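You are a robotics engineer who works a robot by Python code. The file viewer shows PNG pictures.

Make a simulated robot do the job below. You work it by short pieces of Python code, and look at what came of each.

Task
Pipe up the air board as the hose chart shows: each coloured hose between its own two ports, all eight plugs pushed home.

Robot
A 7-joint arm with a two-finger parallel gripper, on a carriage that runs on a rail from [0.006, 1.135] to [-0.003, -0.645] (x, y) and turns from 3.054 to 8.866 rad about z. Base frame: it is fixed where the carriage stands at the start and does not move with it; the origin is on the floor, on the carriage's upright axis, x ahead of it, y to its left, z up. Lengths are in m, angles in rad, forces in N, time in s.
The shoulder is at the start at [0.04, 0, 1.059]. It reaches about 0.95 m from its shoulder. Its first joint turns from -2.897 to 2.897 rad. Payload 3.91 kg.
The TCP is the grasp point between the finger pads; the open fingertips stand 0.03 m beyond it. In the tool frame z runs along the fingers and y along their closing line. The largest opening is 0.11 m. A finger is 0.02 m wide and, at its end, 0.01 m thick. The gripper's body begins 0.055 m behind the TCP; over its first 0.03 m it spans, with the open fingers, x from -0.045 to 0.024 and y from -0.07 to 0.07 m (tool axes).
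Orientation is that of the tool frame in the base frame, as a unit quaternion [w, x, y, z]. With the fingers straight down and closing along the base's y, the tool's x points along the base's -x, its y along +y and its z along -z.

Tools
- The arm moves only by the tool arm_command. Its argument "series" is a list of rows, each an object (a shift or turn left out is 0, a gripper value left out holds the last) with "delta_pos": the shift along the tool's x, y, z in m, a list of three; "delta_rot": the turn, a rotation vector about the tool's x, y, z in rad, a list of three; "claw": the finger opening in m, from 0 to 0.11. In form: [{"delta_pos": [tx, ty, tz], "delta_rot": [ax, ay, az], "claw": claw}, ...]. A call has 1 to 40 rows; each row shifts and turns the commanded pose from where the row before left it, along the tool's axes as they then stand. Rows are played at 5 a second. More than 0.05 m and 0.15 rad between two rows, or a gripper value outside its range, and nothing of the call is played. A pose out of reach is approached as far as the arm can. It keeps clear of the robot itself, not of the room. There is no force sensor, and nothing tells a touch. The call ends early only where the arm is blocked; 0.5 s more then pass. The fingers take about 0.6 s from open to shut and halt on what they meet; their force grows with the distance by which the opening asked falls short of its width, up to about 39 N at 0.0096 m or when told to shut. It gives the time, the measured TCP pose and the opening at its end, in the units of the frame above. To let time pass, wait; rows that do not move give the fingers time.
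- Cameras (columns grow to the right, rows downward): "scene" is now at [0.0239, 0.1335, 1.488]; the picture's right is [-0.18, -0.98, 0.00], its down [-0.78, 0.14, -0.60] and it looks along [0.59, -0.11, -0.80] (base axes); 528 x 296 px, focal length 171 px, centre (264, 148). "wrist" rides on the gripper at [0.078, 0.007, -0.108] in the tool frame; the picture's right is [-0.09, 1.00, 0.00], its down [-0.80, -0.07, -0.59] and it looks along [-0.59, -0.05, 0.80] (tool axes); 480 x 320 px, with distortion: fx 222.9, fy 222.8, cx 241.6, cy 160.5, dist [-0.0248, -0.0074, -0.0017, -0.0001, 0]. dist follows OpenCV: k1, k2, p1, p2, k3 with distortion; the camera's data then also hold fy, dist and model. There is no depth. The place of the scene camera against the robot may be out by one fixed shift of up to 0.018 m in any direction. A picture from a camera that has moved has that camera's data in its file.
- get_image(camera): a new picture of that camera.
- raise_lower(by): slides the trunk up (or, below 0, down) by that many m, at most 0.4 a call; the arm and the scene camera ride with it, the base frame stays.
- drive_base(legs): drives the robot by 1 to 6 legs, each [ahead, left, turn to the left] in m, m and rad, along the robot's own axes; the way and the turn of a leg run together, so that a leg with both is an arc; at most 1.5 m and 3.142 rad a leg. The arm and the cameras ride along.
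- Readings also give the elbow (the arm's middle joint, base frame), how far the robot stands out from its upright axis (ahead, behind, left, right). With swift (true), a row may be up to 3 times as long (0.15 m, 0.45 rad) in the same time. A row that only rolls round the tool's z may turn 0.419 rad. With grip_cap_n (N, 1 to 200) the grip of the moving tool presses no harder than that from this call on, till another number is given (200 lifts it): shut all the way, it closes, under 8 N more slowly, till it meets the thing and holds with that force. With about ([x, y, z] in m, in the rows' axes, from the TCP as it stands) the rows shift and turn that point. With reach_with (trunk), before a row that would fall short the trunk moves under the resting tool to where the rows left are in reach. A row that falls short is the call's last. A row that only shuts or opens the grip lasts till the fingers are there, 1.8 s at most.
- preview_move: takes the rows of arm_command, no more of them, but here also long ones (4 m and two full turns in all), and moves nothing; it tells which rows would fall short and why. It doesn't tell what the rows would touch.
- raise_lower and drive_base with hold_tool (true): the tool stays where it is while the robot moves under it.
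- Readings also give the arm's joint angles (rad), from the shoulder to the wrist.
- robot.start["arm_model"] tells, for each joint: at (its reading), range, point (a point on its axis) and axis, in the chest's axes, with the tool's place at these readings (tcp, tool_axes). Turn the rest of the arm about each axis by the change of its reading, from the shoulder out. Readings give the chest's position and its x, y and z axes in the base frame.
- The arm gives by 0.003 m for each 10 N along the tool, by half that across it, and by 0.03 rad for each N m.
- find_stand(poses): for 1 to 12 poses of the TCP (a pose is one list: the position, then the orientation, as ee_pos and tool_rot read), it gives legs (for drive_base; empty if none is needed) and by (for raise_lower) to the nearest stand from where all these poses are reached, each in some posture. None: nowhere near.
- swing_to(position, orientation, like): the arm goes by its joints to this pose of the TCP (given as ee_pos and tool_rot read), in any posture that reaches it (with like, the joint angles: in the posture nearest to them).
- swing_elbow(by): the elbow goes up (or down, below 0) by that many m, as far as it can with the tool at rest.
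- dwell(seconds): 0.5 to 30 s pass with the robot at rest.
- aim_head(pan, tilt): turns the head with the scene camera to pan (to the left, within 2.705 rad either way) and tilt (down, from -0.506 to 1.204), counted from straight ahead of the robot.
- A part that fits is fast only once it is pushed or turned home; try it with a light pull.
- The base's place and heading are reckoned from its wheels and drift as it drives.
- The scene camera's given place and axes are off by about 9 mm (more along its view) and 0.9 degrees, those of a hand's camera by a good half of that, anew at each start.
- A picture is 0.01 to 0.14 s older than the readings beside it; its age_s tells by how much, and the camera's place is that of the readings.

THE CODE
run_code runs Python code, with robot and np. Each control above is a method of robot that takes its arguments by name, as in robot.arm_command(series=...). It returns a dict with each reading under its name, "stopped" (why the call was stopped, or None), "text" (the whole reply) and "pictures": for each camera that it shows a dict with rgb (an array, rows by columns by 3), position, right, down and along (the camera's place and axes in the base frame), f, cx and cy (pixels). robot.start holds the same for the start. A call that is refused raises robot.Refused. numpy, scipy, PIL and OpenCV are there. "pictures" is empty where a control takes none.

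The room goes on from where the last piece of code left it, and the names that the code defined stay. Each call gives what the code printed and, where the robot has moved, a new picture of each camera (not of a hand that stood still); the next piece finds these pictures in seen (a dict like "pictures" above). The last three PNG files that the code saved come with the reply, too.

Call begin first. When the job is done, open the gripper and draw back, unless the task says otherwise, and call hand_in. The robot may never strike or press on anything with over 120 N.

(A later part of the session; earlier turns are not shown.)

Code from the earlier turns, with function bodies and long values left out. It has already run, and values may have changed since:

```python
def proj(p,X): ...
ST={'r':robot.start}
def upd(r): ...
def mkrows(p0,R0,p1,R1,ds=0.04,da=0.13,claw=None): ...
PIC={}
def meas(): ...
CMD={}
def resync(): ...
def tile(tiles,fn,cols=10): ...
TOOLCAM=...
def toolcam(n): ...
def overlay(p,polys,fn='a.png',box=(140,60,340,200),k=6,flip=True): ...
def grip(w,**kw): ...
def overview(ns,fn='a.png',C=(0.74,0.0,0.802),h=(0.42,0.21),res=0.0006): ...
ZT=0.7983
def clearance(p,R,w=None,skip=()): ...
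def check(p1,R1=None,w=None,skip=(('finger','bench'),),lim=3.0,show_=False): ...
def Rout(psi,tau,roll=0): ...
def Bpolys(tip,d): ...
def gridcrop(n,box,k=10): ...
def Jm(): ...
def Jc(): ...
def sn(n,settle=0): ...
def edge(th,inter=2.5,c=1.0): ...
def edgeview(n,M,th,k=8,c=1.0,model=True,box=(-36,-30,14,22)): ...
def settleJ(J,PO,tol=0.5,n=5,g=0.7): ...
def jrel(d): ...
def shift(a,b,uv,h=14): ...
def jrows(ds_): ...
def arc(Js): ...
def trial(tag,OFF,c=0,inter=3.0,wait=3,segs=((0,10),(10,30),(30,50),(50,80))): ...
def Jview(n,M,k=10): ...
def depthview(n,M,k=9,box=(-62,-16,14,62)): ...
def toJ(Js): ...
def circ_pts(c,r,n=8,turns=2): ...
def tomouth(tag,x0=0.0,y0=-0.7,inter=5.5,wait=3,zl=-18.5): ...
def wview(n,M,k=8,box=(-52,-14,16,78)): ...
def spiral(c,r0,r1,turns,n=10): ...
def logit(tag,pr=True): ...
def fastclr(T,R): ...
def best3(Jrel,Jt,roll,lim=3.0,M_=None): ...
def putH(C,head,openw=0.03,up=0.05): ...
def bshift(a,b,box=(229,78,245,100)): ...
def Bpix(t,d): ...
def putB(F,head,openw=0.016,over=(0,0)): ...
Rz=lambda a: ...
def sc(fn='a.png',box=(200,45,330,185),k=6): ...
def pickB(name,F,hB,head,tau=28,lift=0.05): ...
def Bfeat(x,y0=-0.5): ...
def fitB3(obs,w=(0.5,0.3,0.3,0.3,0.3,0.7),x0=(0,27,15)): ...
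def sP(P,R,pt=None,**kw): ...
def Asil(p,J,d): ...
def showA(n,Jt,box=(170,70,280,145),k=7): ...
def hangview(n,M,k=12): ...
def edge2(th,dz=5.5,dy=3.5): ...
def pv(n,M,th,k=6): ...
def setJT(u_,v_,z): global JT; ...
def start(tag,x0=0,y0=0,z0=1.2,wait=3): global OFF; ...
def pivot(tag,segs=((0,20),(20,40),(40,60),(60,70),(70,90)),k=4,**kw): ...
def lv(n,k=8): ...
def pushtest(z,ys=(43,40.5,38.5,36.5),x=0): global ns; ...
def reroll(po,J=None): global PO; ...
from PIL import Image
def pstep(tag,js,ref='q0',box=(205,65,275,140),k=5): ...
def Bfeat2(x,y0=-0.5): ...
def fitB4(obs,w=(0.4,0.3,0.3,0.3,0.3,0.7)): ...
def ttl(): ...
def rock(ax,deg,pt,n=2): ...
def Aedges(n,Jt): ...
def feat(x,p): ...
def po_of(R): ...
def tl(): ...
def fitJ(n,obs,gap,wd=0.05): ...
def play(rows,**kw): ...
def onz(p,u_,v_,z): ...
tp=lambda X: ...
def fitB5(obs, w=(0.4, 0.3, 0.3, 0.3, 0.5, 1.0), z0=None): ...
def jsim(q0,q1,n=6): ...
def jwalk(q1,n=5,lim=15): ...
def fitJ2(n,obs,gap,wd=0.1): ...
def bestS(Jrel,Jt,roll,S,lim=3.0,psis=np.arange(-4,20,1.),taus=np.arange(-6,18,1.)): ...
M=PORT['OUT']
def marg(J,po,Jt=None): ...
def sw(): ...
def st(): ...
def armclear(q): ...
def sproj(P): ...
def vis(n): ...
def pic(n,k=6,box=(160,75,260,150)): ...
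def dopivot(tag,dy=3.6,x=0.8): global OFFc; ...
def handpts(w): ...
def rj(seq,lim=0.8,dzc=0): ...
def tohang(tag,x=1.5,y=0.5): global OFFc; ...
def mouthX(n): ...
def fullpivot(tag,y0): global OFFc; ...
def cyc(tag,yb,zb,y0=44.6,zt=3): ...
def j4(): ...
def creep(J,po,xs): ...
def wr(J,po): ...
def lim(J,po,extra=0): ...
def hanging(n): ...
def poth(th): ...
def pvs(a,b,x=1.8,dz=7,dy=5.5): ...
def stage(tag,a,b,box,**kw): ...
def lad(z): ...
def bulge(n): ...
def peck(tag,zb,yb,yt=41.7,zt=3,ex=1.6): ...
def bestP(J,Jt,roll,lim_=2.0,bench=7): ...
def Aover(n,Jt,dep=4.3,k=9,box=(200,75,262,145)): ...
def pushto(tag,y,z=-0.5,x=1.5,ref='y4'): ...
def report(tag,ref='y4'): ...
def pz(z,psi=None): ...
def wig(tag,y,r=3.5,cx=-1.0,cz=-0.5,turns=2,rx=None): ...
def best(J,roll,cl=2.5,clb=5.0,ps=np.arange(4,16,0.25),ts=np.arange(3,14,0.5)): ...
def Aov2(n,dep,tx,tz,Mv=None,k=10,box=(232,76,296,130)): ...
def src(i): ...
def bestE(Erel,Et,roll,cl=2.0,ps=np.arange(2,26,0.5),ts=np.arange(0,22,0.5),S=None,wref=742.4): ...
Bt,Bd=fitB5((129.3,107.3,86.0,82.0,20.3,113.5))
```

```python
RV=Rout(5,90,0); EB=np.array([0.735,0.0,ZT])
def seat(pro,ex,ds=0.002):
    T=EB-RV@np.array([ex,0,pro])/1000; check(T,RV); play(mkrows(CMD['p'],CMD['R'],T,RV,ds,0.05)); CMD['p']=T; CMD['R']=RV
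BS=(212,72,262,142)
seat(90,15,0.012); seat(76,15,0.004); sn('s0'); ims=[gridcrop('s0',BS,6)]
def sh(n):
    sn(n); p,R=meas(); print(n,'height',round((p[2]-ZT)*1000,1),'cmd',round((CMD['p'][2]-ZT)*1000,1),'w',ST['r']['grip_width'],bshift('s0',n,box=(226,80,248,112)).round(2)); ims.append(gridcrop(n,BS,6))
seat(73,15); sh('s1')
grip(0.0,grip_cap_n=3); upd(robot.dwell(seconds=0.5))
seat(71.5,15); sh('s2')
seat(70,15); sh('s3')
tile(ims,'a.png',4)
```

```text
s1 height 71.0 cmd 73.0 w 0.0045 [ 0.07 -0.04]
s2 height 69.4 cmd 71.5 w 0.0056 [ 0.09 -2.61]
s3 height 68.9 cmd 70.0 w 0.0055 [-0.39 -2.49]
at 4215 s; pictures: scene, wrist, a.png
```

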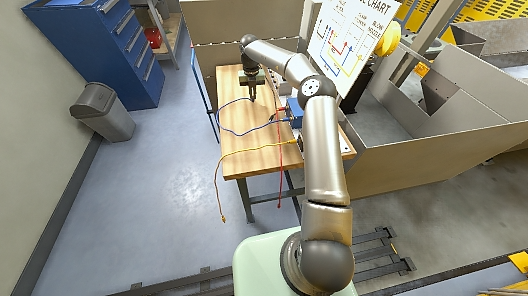

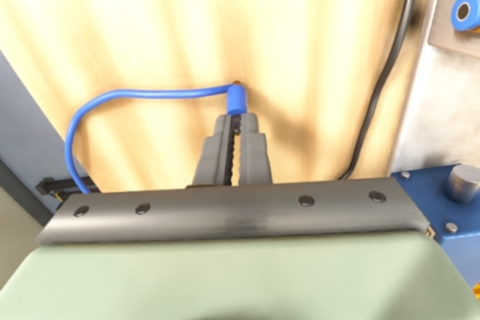

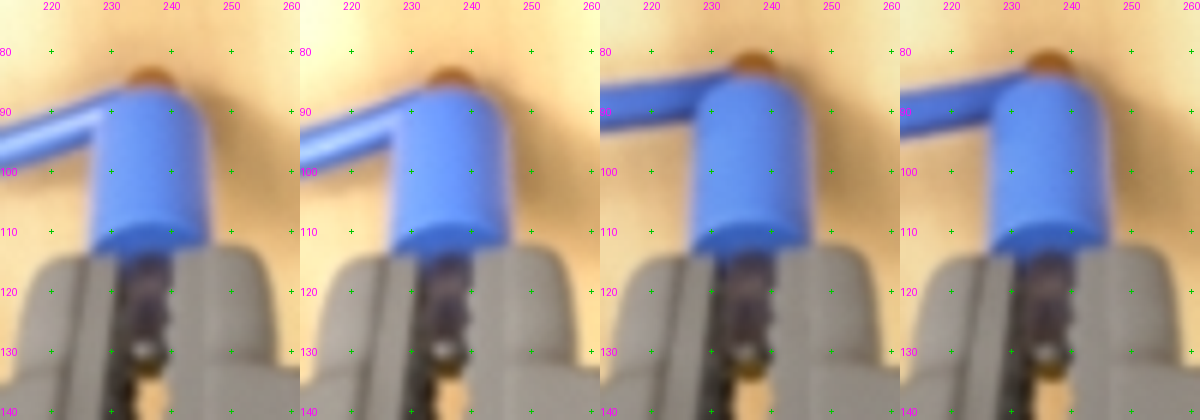

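```python
ims=[]
for i,(pro,ex) in enumerate(((68.5,15),(68.3,11),(68.3,7),(68.0,3))):
    seat(pro,ex); sh('s%d'%(i+4))
tile(ims,'a.png',4)
```

```text
s4 height 68.4 cmd 68.5 w 0.0056 [-0.13 -2.39]
s5 height 68.8 cmd 68.3 w 0.0057 [-0.4   1.61]
s6 height 69.3 cmd 68.3 w 0.0056 [-0.22  4.39]
s7 height 68.1 cmd 68.0 w 0.0056 [0.1  7.65]
at 4225 s; pictures: scene, wrist, a.png
```

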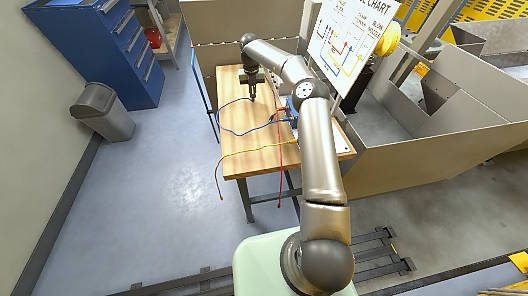

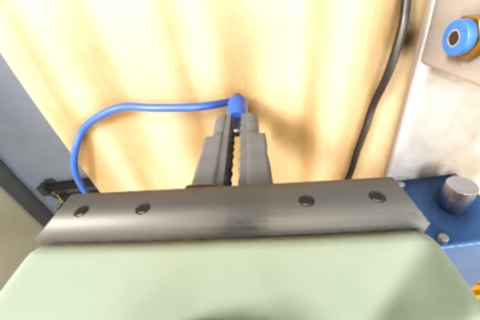

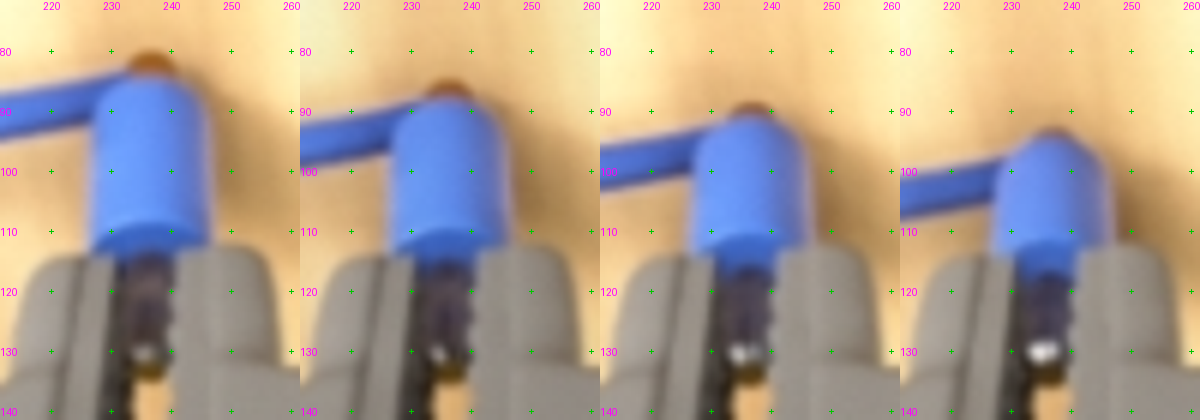

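```python
for z0 in (14,16): Bt,Bd=fitB5((131.8,111.0,94.3,92.3,19.8,117),z0=z0)
ims=[gridcrop('s7',BS,6)]
for i,(pro,ex) in enumerate(((66.8,2),(65.6,1.5),(64.5,1.5))):
    seat(pro,ex); sh('s%d'%(i+8))
tile(ims,'a.png',4)
```

```text
tip [ 3. 14.] pitch 6.4 res [-1.9  2.4 -1.6  0.6] end [ 8.8 -0.5 66.2] rim+3 [-2.6 -0.5 56.9]
tip [ 2. 16.] pitch 6.8 res [-2.2  2.6 -1.5  0.4] end [ 8.2 -0.5 68.1] rim+3 [-3.3 -0.5 58.9]
s8 height 67.8 cmd 66.8 w 0.0056 [0.42 8.8 ]
s9 height 67.5 cmd 65.6 w 0.0056 [0.51 9.38]
s10 height 68.2 cmd 64.5 w 0.0056 [0.61 9.75]
at 4230 s; pictures: scene, wrist, a.png
```

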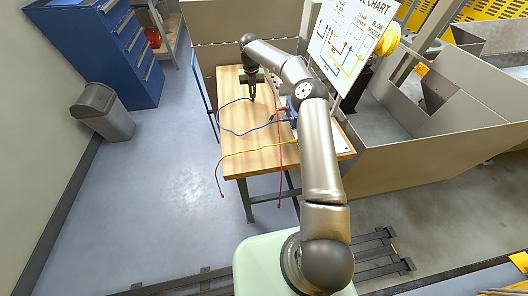

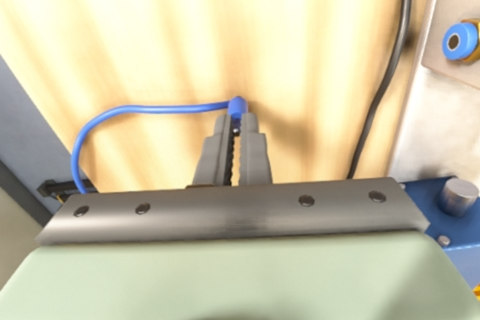

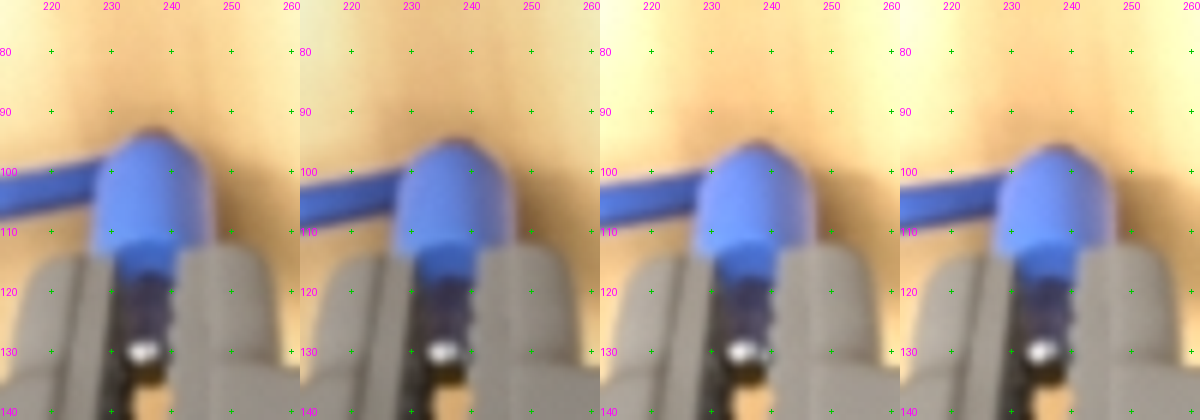

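```python
from scipy.optimize import brentq
def xat(row,z,r): return brentq(lambda x:proj(TOOLCAM,np.array([[(x+r)/1000,-0.0005,z/1000]]))[0,1]-row,-40,60)
print('near',xat(111.8,30,7.35),'far',xat(96.4,56,7.35),'end',xat(95.0,66.5,3.3),'finger edge',proj(TOOLCAM,np.array([[0.01,0.004,0.03],[0.01,-0.004,0.03]])))
ims=[]
for i,(pro,ex) in enumerate(((66.5,1.5),(66.8,-1.0),(66.8,-3.0))):
    seat(pro,ex); sh('s%d'%(i+11))
ims.append(gridcrop('s13',BS,6))
tile(ims,'a.png',4)
gridcrop('s13',(222,88,252,138),16).save('b.png')
```

```text
near 4.282320421645175 far 5.207022260964169 end 6.48073583827842 finger edge [[241.8518 113.5569]
 [230.1021 114.4119]]
s11 height 67.9 cmd 66.5 w 0.0056 [0.48 9.89]
s12 height 67.6 cmd 66.8 w 0.0056 [ 0.82 11.55]
s13 height 67.8 cmd 66.8 w 0.0055 [ 0.89 11.64]
at 4232 s; pictures: scene, wrist, a.png, b.png
```

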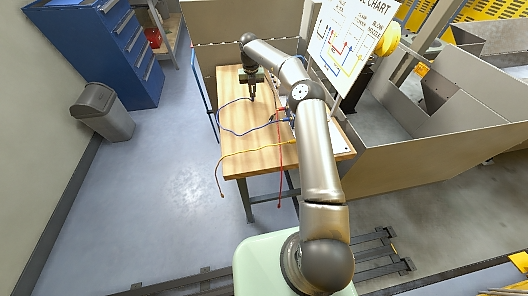

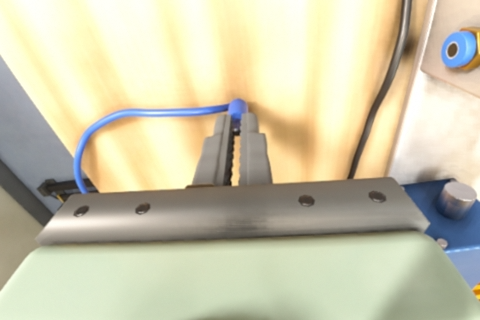

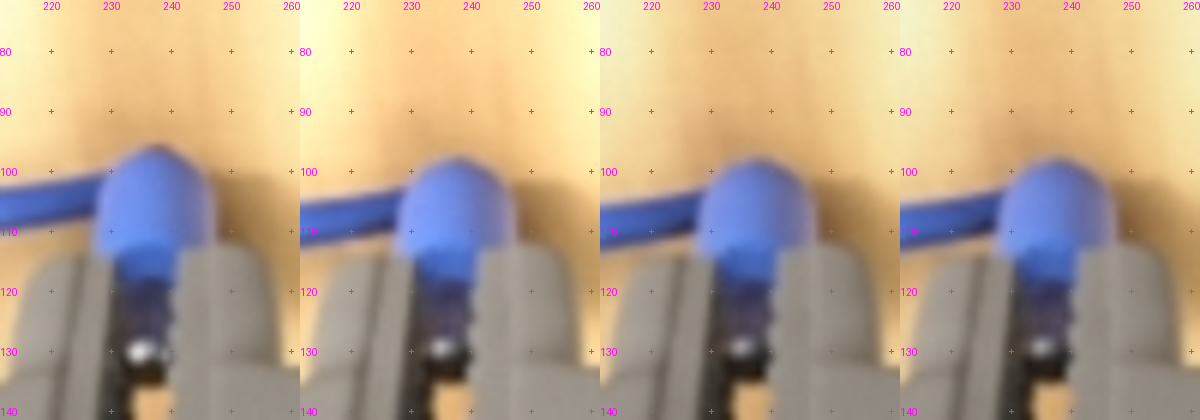

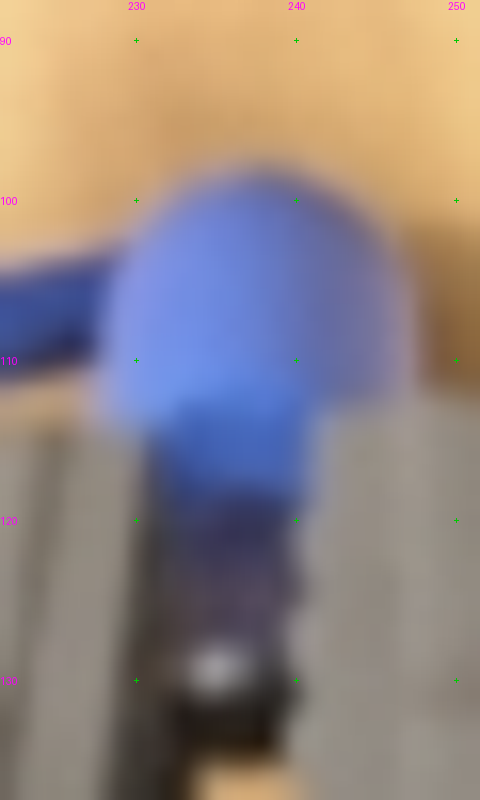

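```python
grip(0.0,grip_cap_n=200); print(ST['r']['grip_width']); seat(72,-3,0.002); seat(100,-3,0.01); sn('s14'); print(bshift('s13','s14',box=(228,94,248,118)))
JT=np.array([0.003,0.0008,0.0665])
Sg=np.array([0.0395,-0.0435,0.9195])
for roll in (-20,-25,-30,-35,-40,-45):
    print(bestE((-7,36.5,0),JT*1000,roll,ps=np.arange(4,16,0.5),ts=np.arange(3,14,0.5),S=Sg,cl=2.0),bestE((-7,30.3,0),JT*1000,roll,ps=np.arange(4,16,0.5),ts=np.arange(3,14,0.5),S=Sg,cl=1.0))
```

```text
0.0041
[0.2269 0.202 ]
((9.5, 9.0, -20), 'xmax -5.5', [(2.4, 'body', 'cSUPPLY'), (8.2, 'body', 'valve')]) ((11.5, 8.5, -20), 'xmax -7.0', [(1.0, 'body', 'cSUPPLY'), (6.6, 'body', 'valve')])
((10.0, 6.5, -25), 'xmax -5.0', [(2.1, 'body', 'cSUPPLY'), (7.8, 'body', 'cGRIP')]) ((10.0, 10.0, -25), 'xmax -6.4', [(1.4, 'body', 'cSUPPLY'), (2.6, 'body', 'valve')])
((7.0, 9.5, -30), 'xmax -4.1', [(2.0, 'body', 'cSUPPLY'), (2.3, 'body', 'valve')]) ((9.5, 9.5, -30), 'xmax -5.7', [(1.6, 'body', 'valve'), (2.0, 'body', 'cSUPPLY')])
((7.0, 7.5, -35), 'xmax -3.2', [(2.1, 'body', 'cSUPPLY'), (3.0, 'body', 'valve')]) ((9.5, 7.0, -35), 'xmax -4.7', [(1.0, 'body', 'cSUPPLY'), (2.4, 'body', 'valve')])
((8.0, 5.5, -40), 'xmax -3.3', [(2.7, 'body', 'cSUPPLY'), (5.9, 'body', 'bench')]) ((10.0, 5.0, -40), 'xmax -4.7', [(1.1, 'body', 'cSUPPLY'), (4.7, 'body', 'valve')])
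((8.5, 5.0, -45), 'xmax -3.5', [(2.1, 'body', 'cSUPPLY'), (2.6, 'body', 'bench')]) ((11.0, 4.5, -45), 'xmax -5.4', [(1.5, 'body', 'bench'), (1.5, 'body', 'cSUPPLY')])
at 4234 s; pictures: scene, wrist
```

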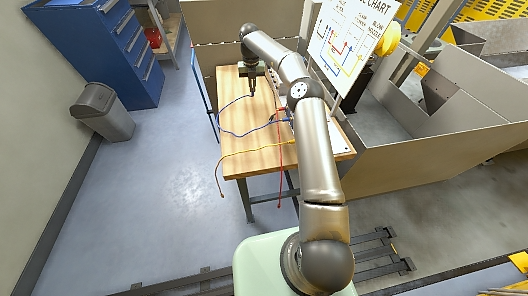

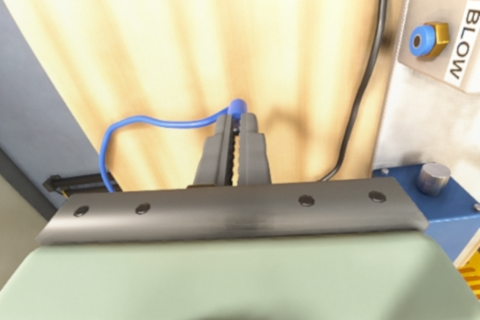

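```python
reroll((15,70,0),J=(-260,110,45)); reroll((25,45,0),J=(-170,90,55)); reroll((25,24,0),J=(-90,70,50)); st()
reroll((18,16,-15),J=(-60,55,35)); reroll((12,10,-22),J=(-35,42,14)); sn('w0'); st()
gridcrop('w0',(200,55,310,145),10).save('a.png')
tile([Aov2('w0',d_,tx,tz,box=(222,58,292,118),k=9) for d_,tx,tz in ((9,0,0),(9,-5,-5))],'b.png',2)
```

```text
J [-91.   69.8  48.7] cmd [-90.  70.  50.] po [25.2 24.2 -0.1] q [ 0.06  1.1   0.52  0.83  1.43 -0.74  1.5 ] sw 707.9 [-0.0009 -0.0428  0.9267]
J [-36.   43.3  10.7] cmd [-35.  42.  14.] po [ 11.9  10.  -22. ] q [ 0.1   1.25  0.35  0.76  0.7  -0.42  1.8 ] sw 714.9 [-0.0009 -0.0427  0.9268]
at 4243 s; pictures: scene, wrist, a.png, b.png
```

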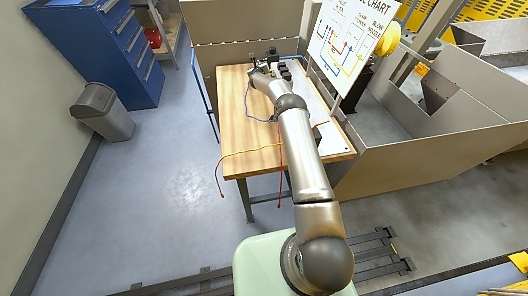

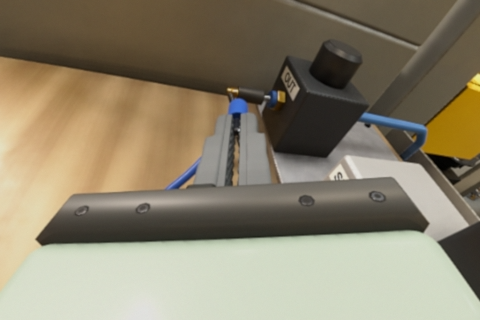

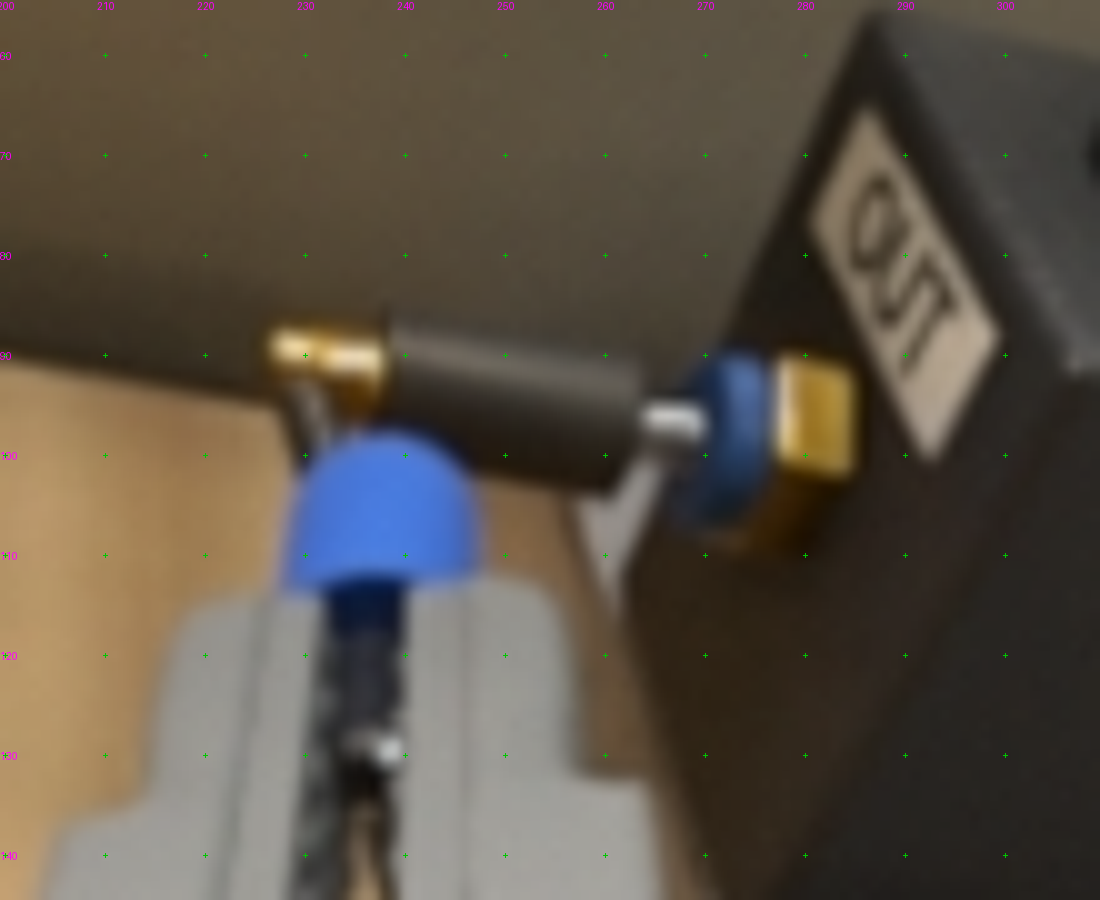

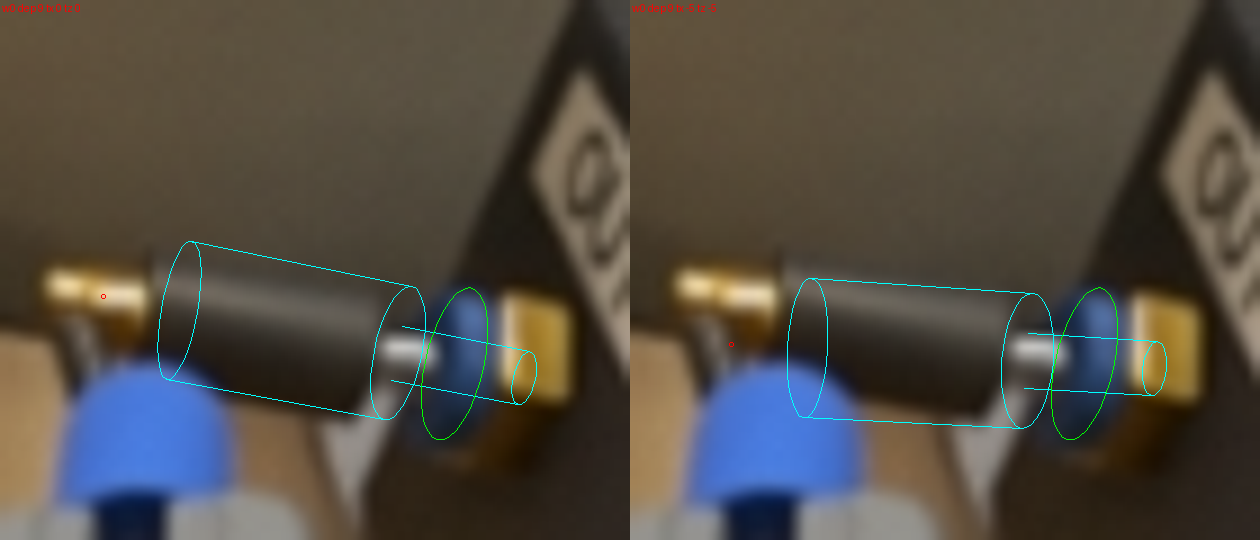

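```python
OFFc=np.zeros(3); VOFF=np.zeros(3)
BW=(215,72,300,125)
def rp(n):
    sn(n); p,R=meas(); print(n,'J',((Jm()-M)*1000).round(1),'cmd',((Jc()-M)*1000).round(1),'po',po_of(R),'j4',j4(),'w',ST['r']['grip_width'],'trunk',ST['r']['chest position'][2],clearance(p,R)[:2]); return gridcrop(n,BW,8)
ims=[]
for i,J in enumerate(((-24,41,5),(-17,40.5,1.5),(-12.5,40,0))):
    rj([(J,(10,9,-22))]); ims.append(rp('w%d'%(i+1)))
tile(ims,'a.png',2)
```

```text
w1 J [-24.7  43.    3.1] cmd [-24.  41.   5.] po [ 10.1   9.1 -21.9] j4 0.663 w 0.0041 trunk 0.9268 [(12.7, 'body', 'cGRIP'), (15.7, 'body', 'cSUPPLY')]
w2 J [-17.1  41.2  -0.6] cmd [-17.   40.5   1.5] po [ 10.1   9.1 -22. ] j4 0.565 w 0.0041 trunk 0.9267 [(7.4, 'body', 'cSUPPLY'), (10.4, 'body', 'cGRIP')]
w3 J [-12.4  40.3  -2. ] cmd [-12.5  40.    0. ] po [ 10.2   9.1 -22. ] j4 0.48 w 0.0041 trunk 0.9268 [(3.7, 'body', 'cSUPPLY'), (9.6, 'body', 'cGRIP')]
at 4246 s; pictures: scene, wrist, a.png
```

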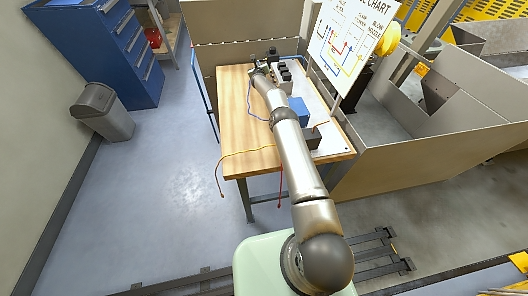

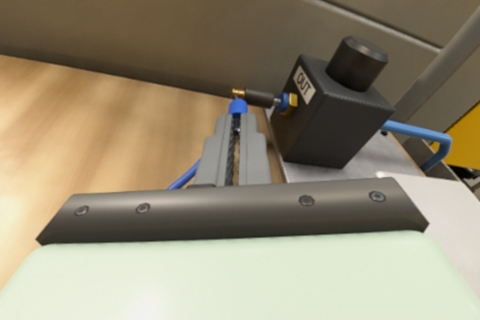

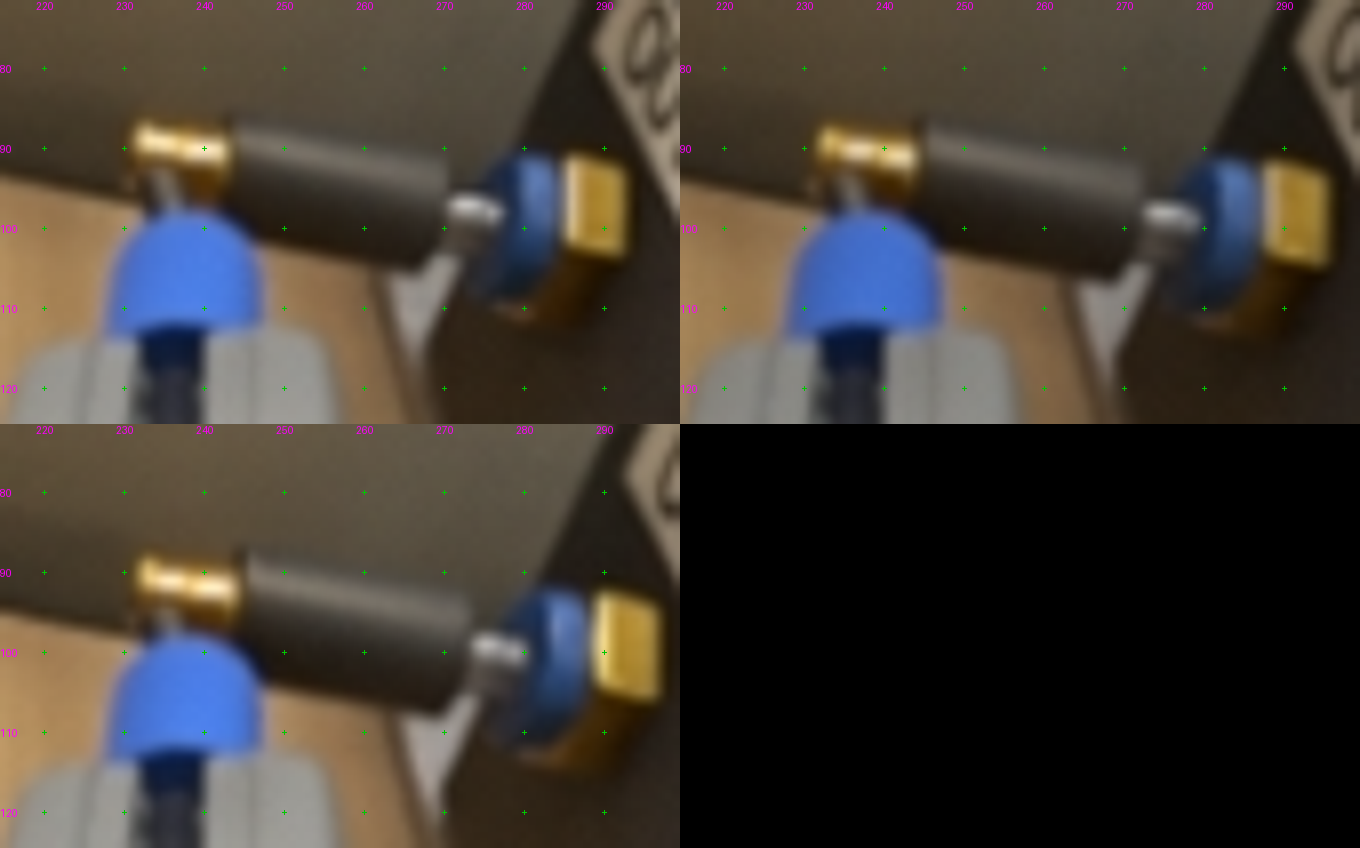

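```python
ims=[]
for i,J in enumerate(((-9.5,40,0.7),(-8,40,0.7),(-6.8,40,0.7),(-5.8,40,0.7))):
    rj([(J,(9.8,9,-22))]); ims.append(rp('w%d'%(i+4)))
    if j4()<0.335: break
tile(ims,'a.png',2)
```

```text
w4 J [-10.6  42.6  -1. ] cmd [-9.5 40.   0.7] po [  9.7   8.9 -22.1] j4 0.452 w 0.0041 trunk 0.9268 [(5.1, 'body', 'cSUPPLY'), (11.1, 'body', 'cGRIP')]
w5 J [-9.2 41.6 -1.2] cmd [-8.  40.   0.7] po [  9.7   8.9 -22. ] j4 0.422 w 0.0041 trunk 0.9267 [(4.2, 'body', 'cSUPPLY'), (10.6, 'body', 'cGRIP')]
w6 J [-8.1 42.  -1.2] cmd [-6.8 40.   0.7] po [  9.8   8.9 -22.1] j4 0.391 w 0.0041 trunk 0.9267 [(4.6, 'body', 'cSUPPLY'), (11.0, 'body', 'cGRIP')]
w7 J [-6.7 40.7 -0.4] cmd [-5.8 40.   0.7] po [  9.8   8.8 -22. ] j4 0.342 w 0.0041 trunk 0.9268 [(4.4, 'body', 'cSUPPLY'), (11.7, 'body', 'cGRIP')]
at 4248 s; pictures: scene, wrist, a.png
```

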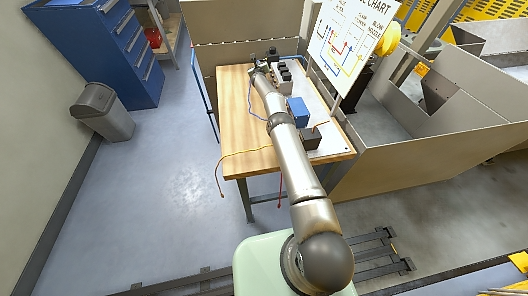

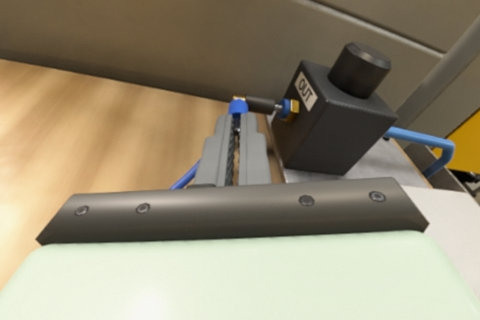

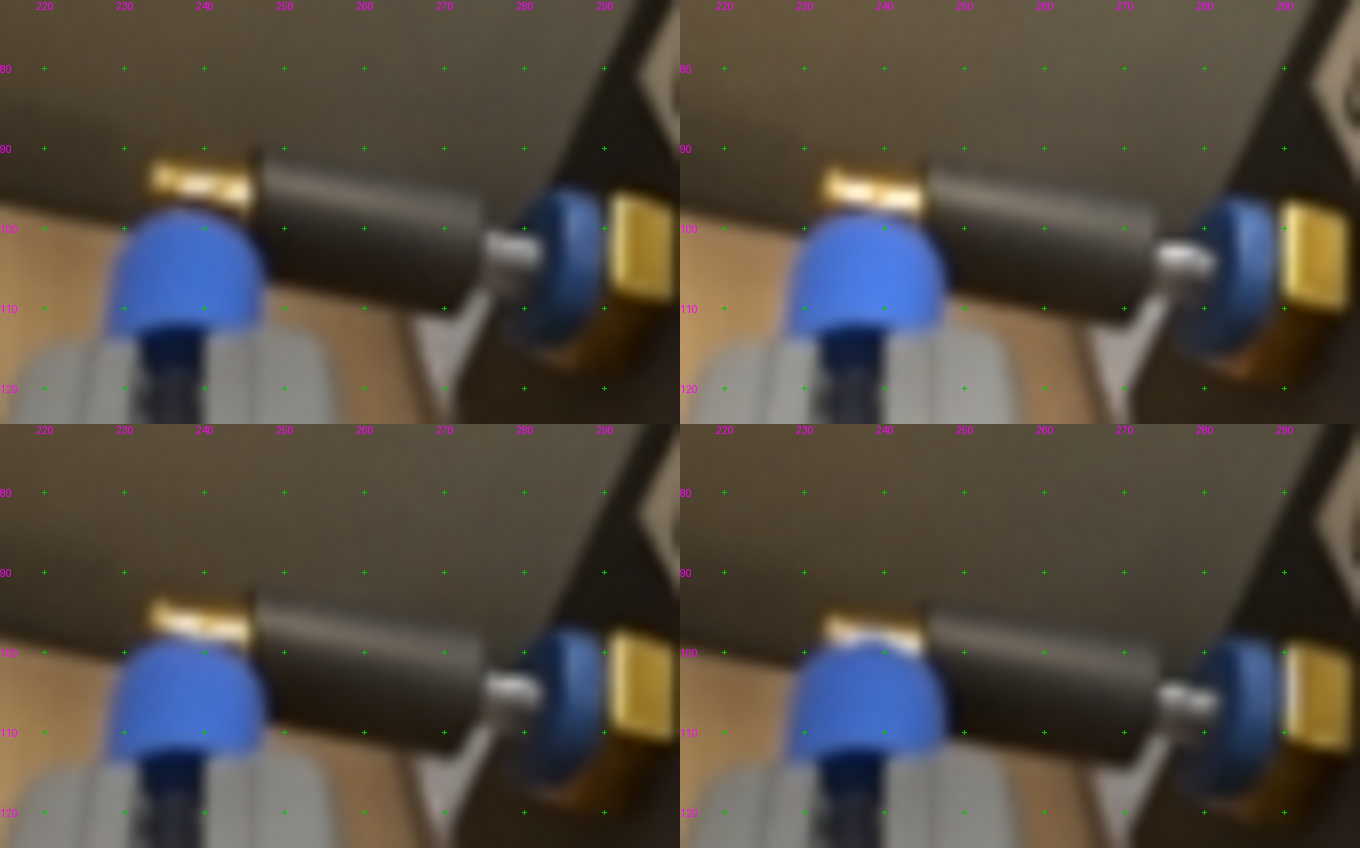

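```python
S0=np.array(ST['r']['chest position'])+[0.04,0,0]; WREF=wr((-5.3,40,0.7),(9.8,9,-22)); print(WREF)
PS=9.8
def ps(tag,y,z=-0.8,psi=None,tau=9,roll=-22,x=0):
    global PS
    PS=PS if psi is None else psi
    rj([lim((x,y,z),(PS,tau,roll))],lim=-6); return rp(tag)
ims=[ps('x0',39.5),ps('x1',38),ps('x2',36.5),ps('x3',35.0,psi=10.0)]
tile(ims,'a.png',2)
```

```text
743.4212768980973
x0 J [-6.3 41.6 -1.9] cmd [-5.4 39.5 -0.8] po [  9.7   8.8 -22. ] j4 0.339 w 0.0041 trunk 0.9268 [(3.7, 'body', 'cSUPPLY'), (10.6, 'body', 'cGRIP')]
x1 J [-6.1 39.5 -2.6] cmd [-5.4 38.  -0.8] po [  9.7   8.8 -22. ] j4 0.318 w 0.0041 trunk 0.9267 [(1.7, 'body', 'cSUPPLY'), (9.6, 'body', 'cGRIP')]
x2 J [-6.6 38.7 -1.8] cmd [-5.4 36.5 -0.8] po [  9.7   8.8 -22.1] j4 0.333 w 0.0041 trunk 0.9267 [(2.2, 'body', 'cSUPPLY'), (10.1, 'body', 'cGRIP')]
x3 J [-6.  36.6 -2.6] cmd [-5.5 35.  -0.8] po [ 10.    8.9 -21.9] j4 0.309 w 0.0041 trunk 0.9267 [(1.4, 'body', 'cSUPPLY'), (9.0, 'body', 'cGRIP')]
at 4251 s; pictures: scene, wrist, a.png
```

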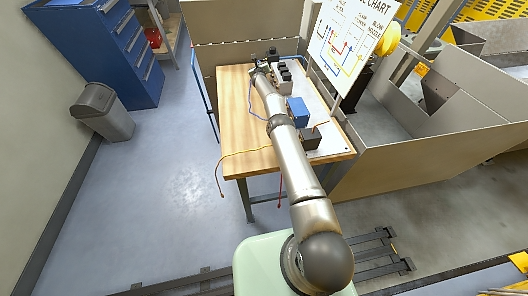

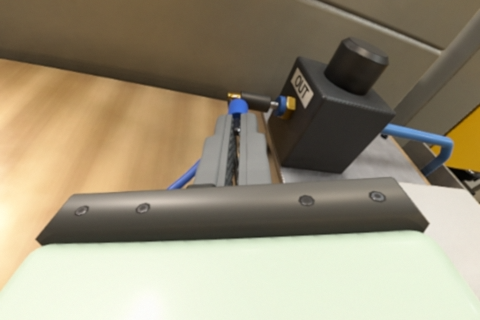

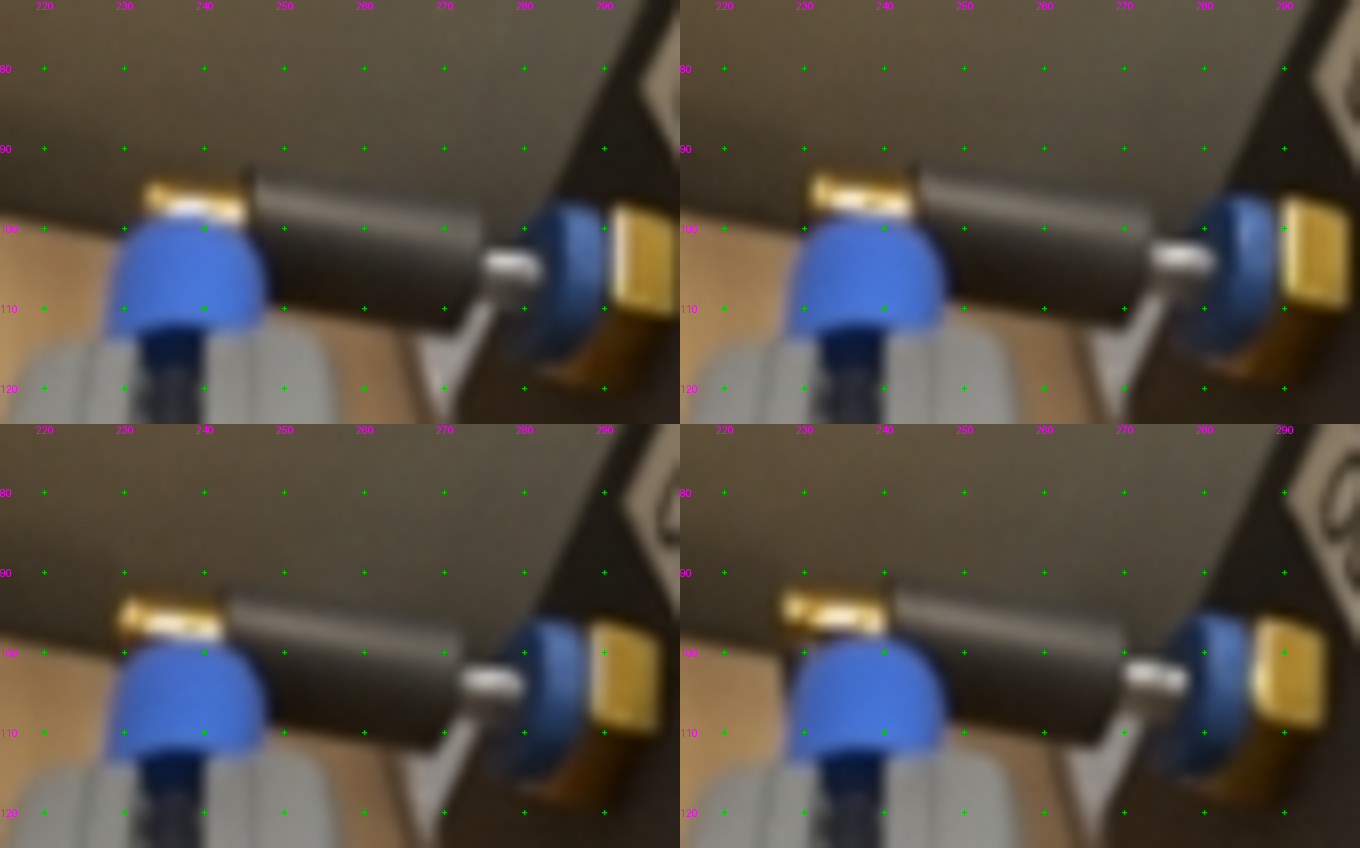

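```python
ims=[ps('x4',33.5,psi=10.5,z=-0.3),ps('x5',32.0,psi=10.9,z=-0.3)]
tile(ims,'a.png',2)
```

```text
x4 J [-6.8 35.7 -2.3] cmd [-5.9 33.5 -0.3] po [ 10.4   9.  -21.9] j4 0.319 w 0.0041 trunk 0.9267 [(1.9, 'body', 'cSUPPLY'), (9.2, 'body', 'cGRIP')]
x5 J [-6.6 35.2 -1.7] cmd [-6.3 32.  -0.3] po [ 10.5   9.  -21.9] j4 0.325 w 0.0041 trunk 0.9267 [(2.5, 'body', 'cSUPPLY'), (9.0, 'body', 'valve')]
at 4253 s; pictures: scene, wrist, a.png
```

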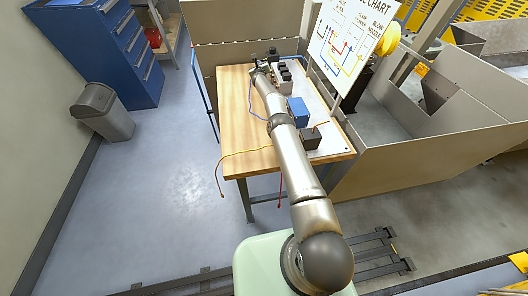

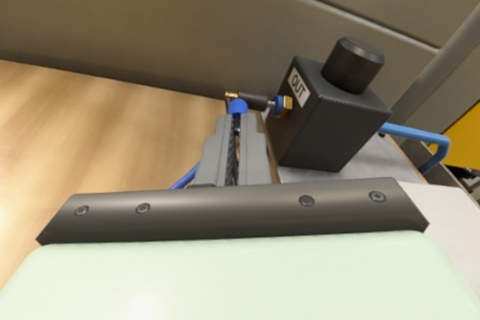

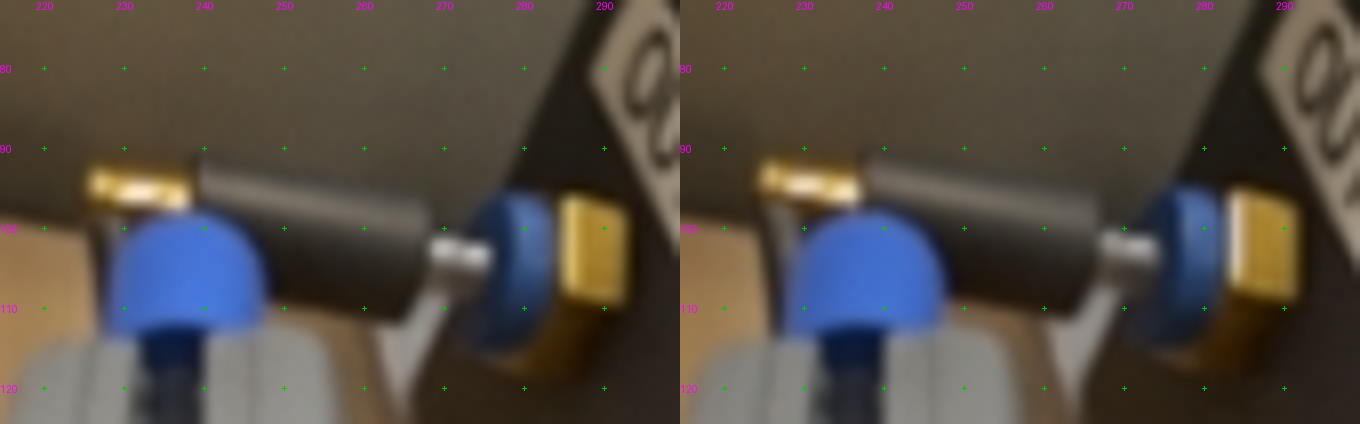

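```python
rj([((-8,36,0),(10.5,9,-22)),((-14,41,1),(10,9,-22)),((-22,42,2),(9,8.5,-28))],lim=-2)
upd(robot.raise_lower(by=-0.009,hold_tool=True)); resync(); st(); print(armclear(ST['r']['joint angles']))
Sg=np.array(ST['r']['chest position'])+[0.04,0,0]
for roll in (-30,-35,-38,-41,-45):
    print(bestE((-5,39.5,-2),JT*1000,roll,ps=np.arange(3,14,0.5),ts=np.arange(3,12,0.5),S=Sg,cl=1.5),bestE((-5,37,-2),JT*1000,roll,ps=np.arange(3,14,0.5),ts=np.arange(3,12,0.5),S=Sg,cl=1.5))
```

```text
J [-22.4  41.5   0.6] cmd [-22.4  41.5   0.6] po [  8.9   8.7 -27.9] q [ 0.07  1.3   0.24  0.66  0.6  -0.32  1.87] sw 724.4 [-0.0002 -0.0428  0.9178]
[('upper', 121, 'nozzle'), ('fore', 85, 'cBLOW'), ('fore2', 78, 'pFRONT'), ('wr', 72, 'cOPEN')]
((6.5, 9.0, -30), 'xmax -3.3', [(1.9, 'body', 'cSUPPLY'), (4.2, 'body', 'valve')]) ((7.5, 9.0, -30), 'xmax -3.9', [(1.8, 'body', 'cSUPPLY'), (3.9, 'body', 'valve')])
((5.5, 8.5, -35), 'xmax -2.7', [(2.2, 'body', 'cSUPPLY'), (2.7, 'body', 'valve')]) ((6.5, 8.5, -35), 'xmax -3.1', [(1.9, 'body', 'cSUPPLY'), (2.3, 'body', 'valve')])
((6.0, 7.0, -38), 'xmax -2.3', [(1.6, 'body', 'cSUPPLY'), (4.4, 'body', 'valve')]) ((7.0, 7.0, -38), 'xmax -2.8', [(1.6, 'body', 'cSUPPLY'), (4.1, 'body', 'valve')])
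((6.5, 5.5, -41), 'xmax -2.2', [(1.6, 'body', 'cSUPPLY'), (3.4, 'body', 'bench')]) ((7.5, 6.0, -41), 'xmax -2.8', [(1.7, 'body', 'cSUPPLY'), (4.5, 'body', 'bench')])
((7.0, 5.5, -45), 'xmax -2.4', [(1.7, 'body', 'bench'), (1.7, 'body', 'cSUPPLY')]) ((8.5, 5.5, -45), 'xmax -3.3', [(1.7, 'body', 'bench'), (2.6, 'body', 'cSUPPLY')])
at 4255 s; pictures: scene, wrist
```

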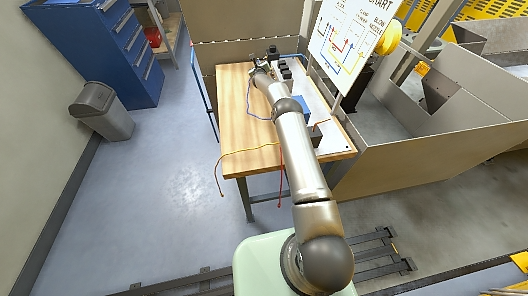

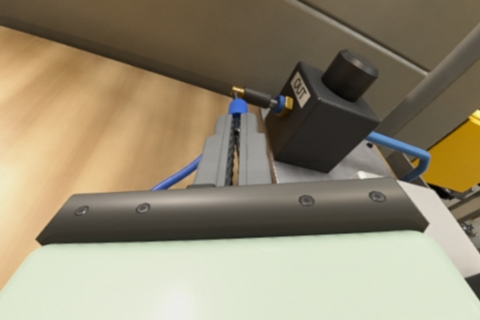

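```python
PQ=(6.5,8,-36)
ims=[]
rj([((-18,40,1),(7.5,8.3,-33)),((-12,39,0),PQ)],lim=0); ims.append(rp('z0'))
for i,x in enumerate((-8,-6,-4.5,-3.3,-2.4,-1.8)):
    rj([((x,38.8,-0.5),PQ)],lim=-1); ims.append(rp('z%d'%(i+1)))
    if j4()<0.335: break
tile(ims[-6:],'a.png',2)
```

```text
z0 J [-12.1  40.4   1.3] cmd [-12.  39.   0.] po [  6.4   7.6 -36.1] j4 0.546 w 0.0041 trunk 0.9179 [(4.5, 'body', 'cSUPPLY'), (5.7, 'body', 'valve')]
z1 J [-7.5 40.7  1.5] cmd [-8.  38.8 -0.5] po [  6.4   7.5 -36.1] j4 0.468 w 0.0041 trunk 0.9179 [(4.8, 'body', 'cSUPPLY'), (6.0, 'body', 'valve')]
z2 J [-5.7 40.1 -0.2] cmd [-6.  38.8 -0.5] po [  6.4   7.6 -36. ] j4 0.426 w 0.0041 trunk 0.9179 [(3.4, 'body', 'cSUPPLY'), (5.3, 'body', 'valve')]
z3 J [-4.9 38.5  0.1] cmd [-4.5 38.8 -0.5] po [  6.4   7.6 -36. ] j4 0.403 w 0.0041 trunk 0.9179 [(2.9, 'body', 'cSUPPLY'), (4.0, 'body', 'valve')]
z4 J [-3.8 39.   0.7] cmd [-3.3 38.8 -0.5] po [  6.3   7.6 -36. ] j4 0.372 w 0.0041 trunk 0.9179 [(3.0, 'body', 'cSUPPLY'), (4.1, 'body', 'valve')]
z5 J [-2.8 40.   0.7] cmd [-2.4 38.8 -0.5] po [  6.3   7.6 -35.9] j4 0.344 w 0.0041 trunk 0.9179 [(4.0, 'body', 'cSUPPLY'), (5.1, 'body', 'valve')]
z6 J [-2.4 40.   1.2] cmd [-1.8 38.8 -0.5] po [  6.3   7.6 -36. ] j4 0.302 w 0.0041 trunk 0.9178 [(4.0, 'body', 'cSUPPLY'), (5.2, 'body', 'valve')]
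at 4262 s; pictures: scene, wrist, a.png
```

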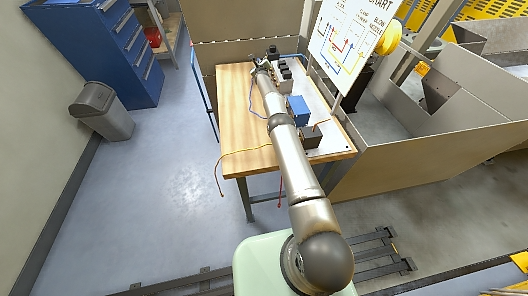

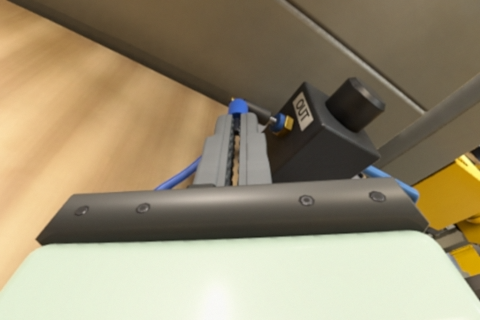

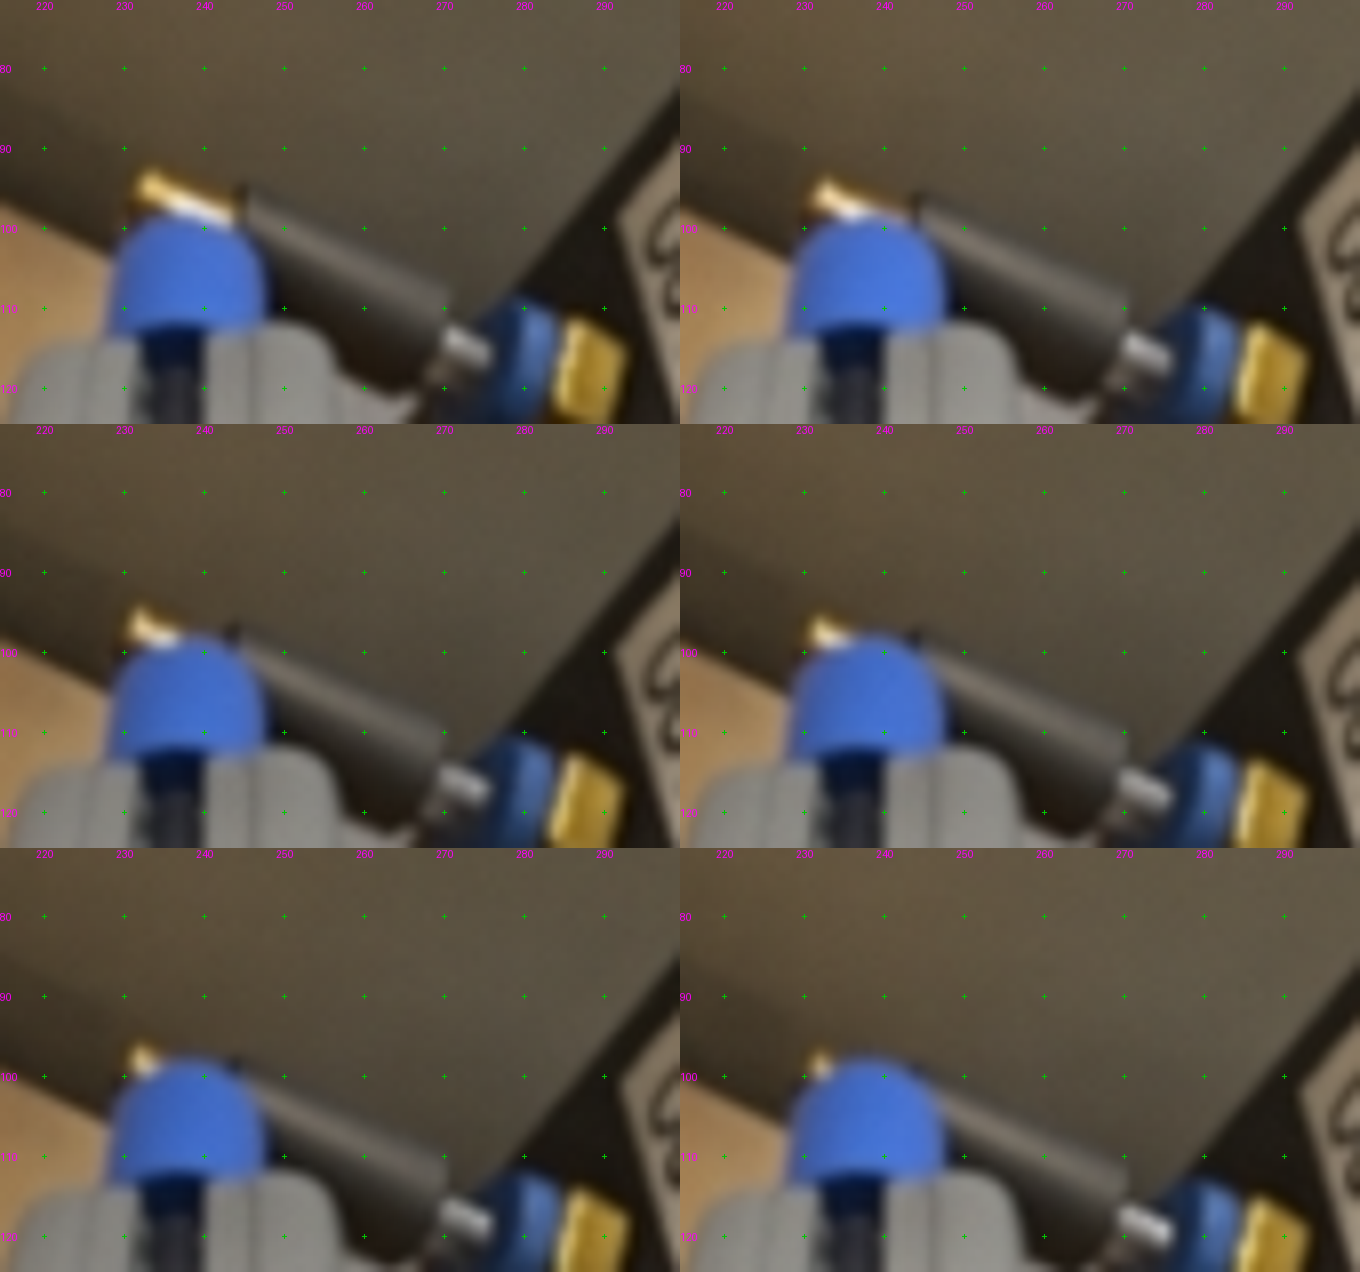

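```python
S0=np.array(ST['r']['chest position'])+[0.04,0,0]; WREF=wr((-2.0,38.8,-0.5),PQ); print(WREF)
ims=[]
for i,(z,tau) in enumerate(((-2,8.4),(-3.3,8.8))):
    ims.append(ps('za%d'%i,39,z=z,psi=6.6,tau=tau,roll=-36)); print(clearance(*meas())[:5])
tile(ims,'a.png',2)
```

```text
743.3050558569417
za0 J [-3.1 40.5 -2.2] cmd [-2.3 39.  -2. ] po [  6.8   8.1 -35.9] j4 0.304 w 0.0041 trunk 0.9173 [(3.6, 'body', 'cSUPPLY'), (6.7, 'body', 'valve')]
[(3.6, 'body', 'cSUPPLY'), (6.7, 'body', 'valve'), (10.5, 'body', 'cGRIP'), (11.5, 'body', 'bench'), (17.1, 'wrist', 'cGRIP')]
za1 J [-3.7 39.9 -3.5] cmd [-2.5 39.  -3.3] po [  6.8   8.5 -36.4] j4 0.307 w 0.0041 trunk 0.9175 [(3.1, 'body', 'cSUPPLY'), (6.2, 'body', 'valve')]
[(3.1, 'body', 'cSUPPLY'), (6.2, 'body', 'valve'), (9.6, 'body', 'cGRIP'), (10.9, 'body', 'bench'), (16.4, 'wrist', 'cGRIP')]
at 4267 s; pictures: scene, wrist, a.png
```

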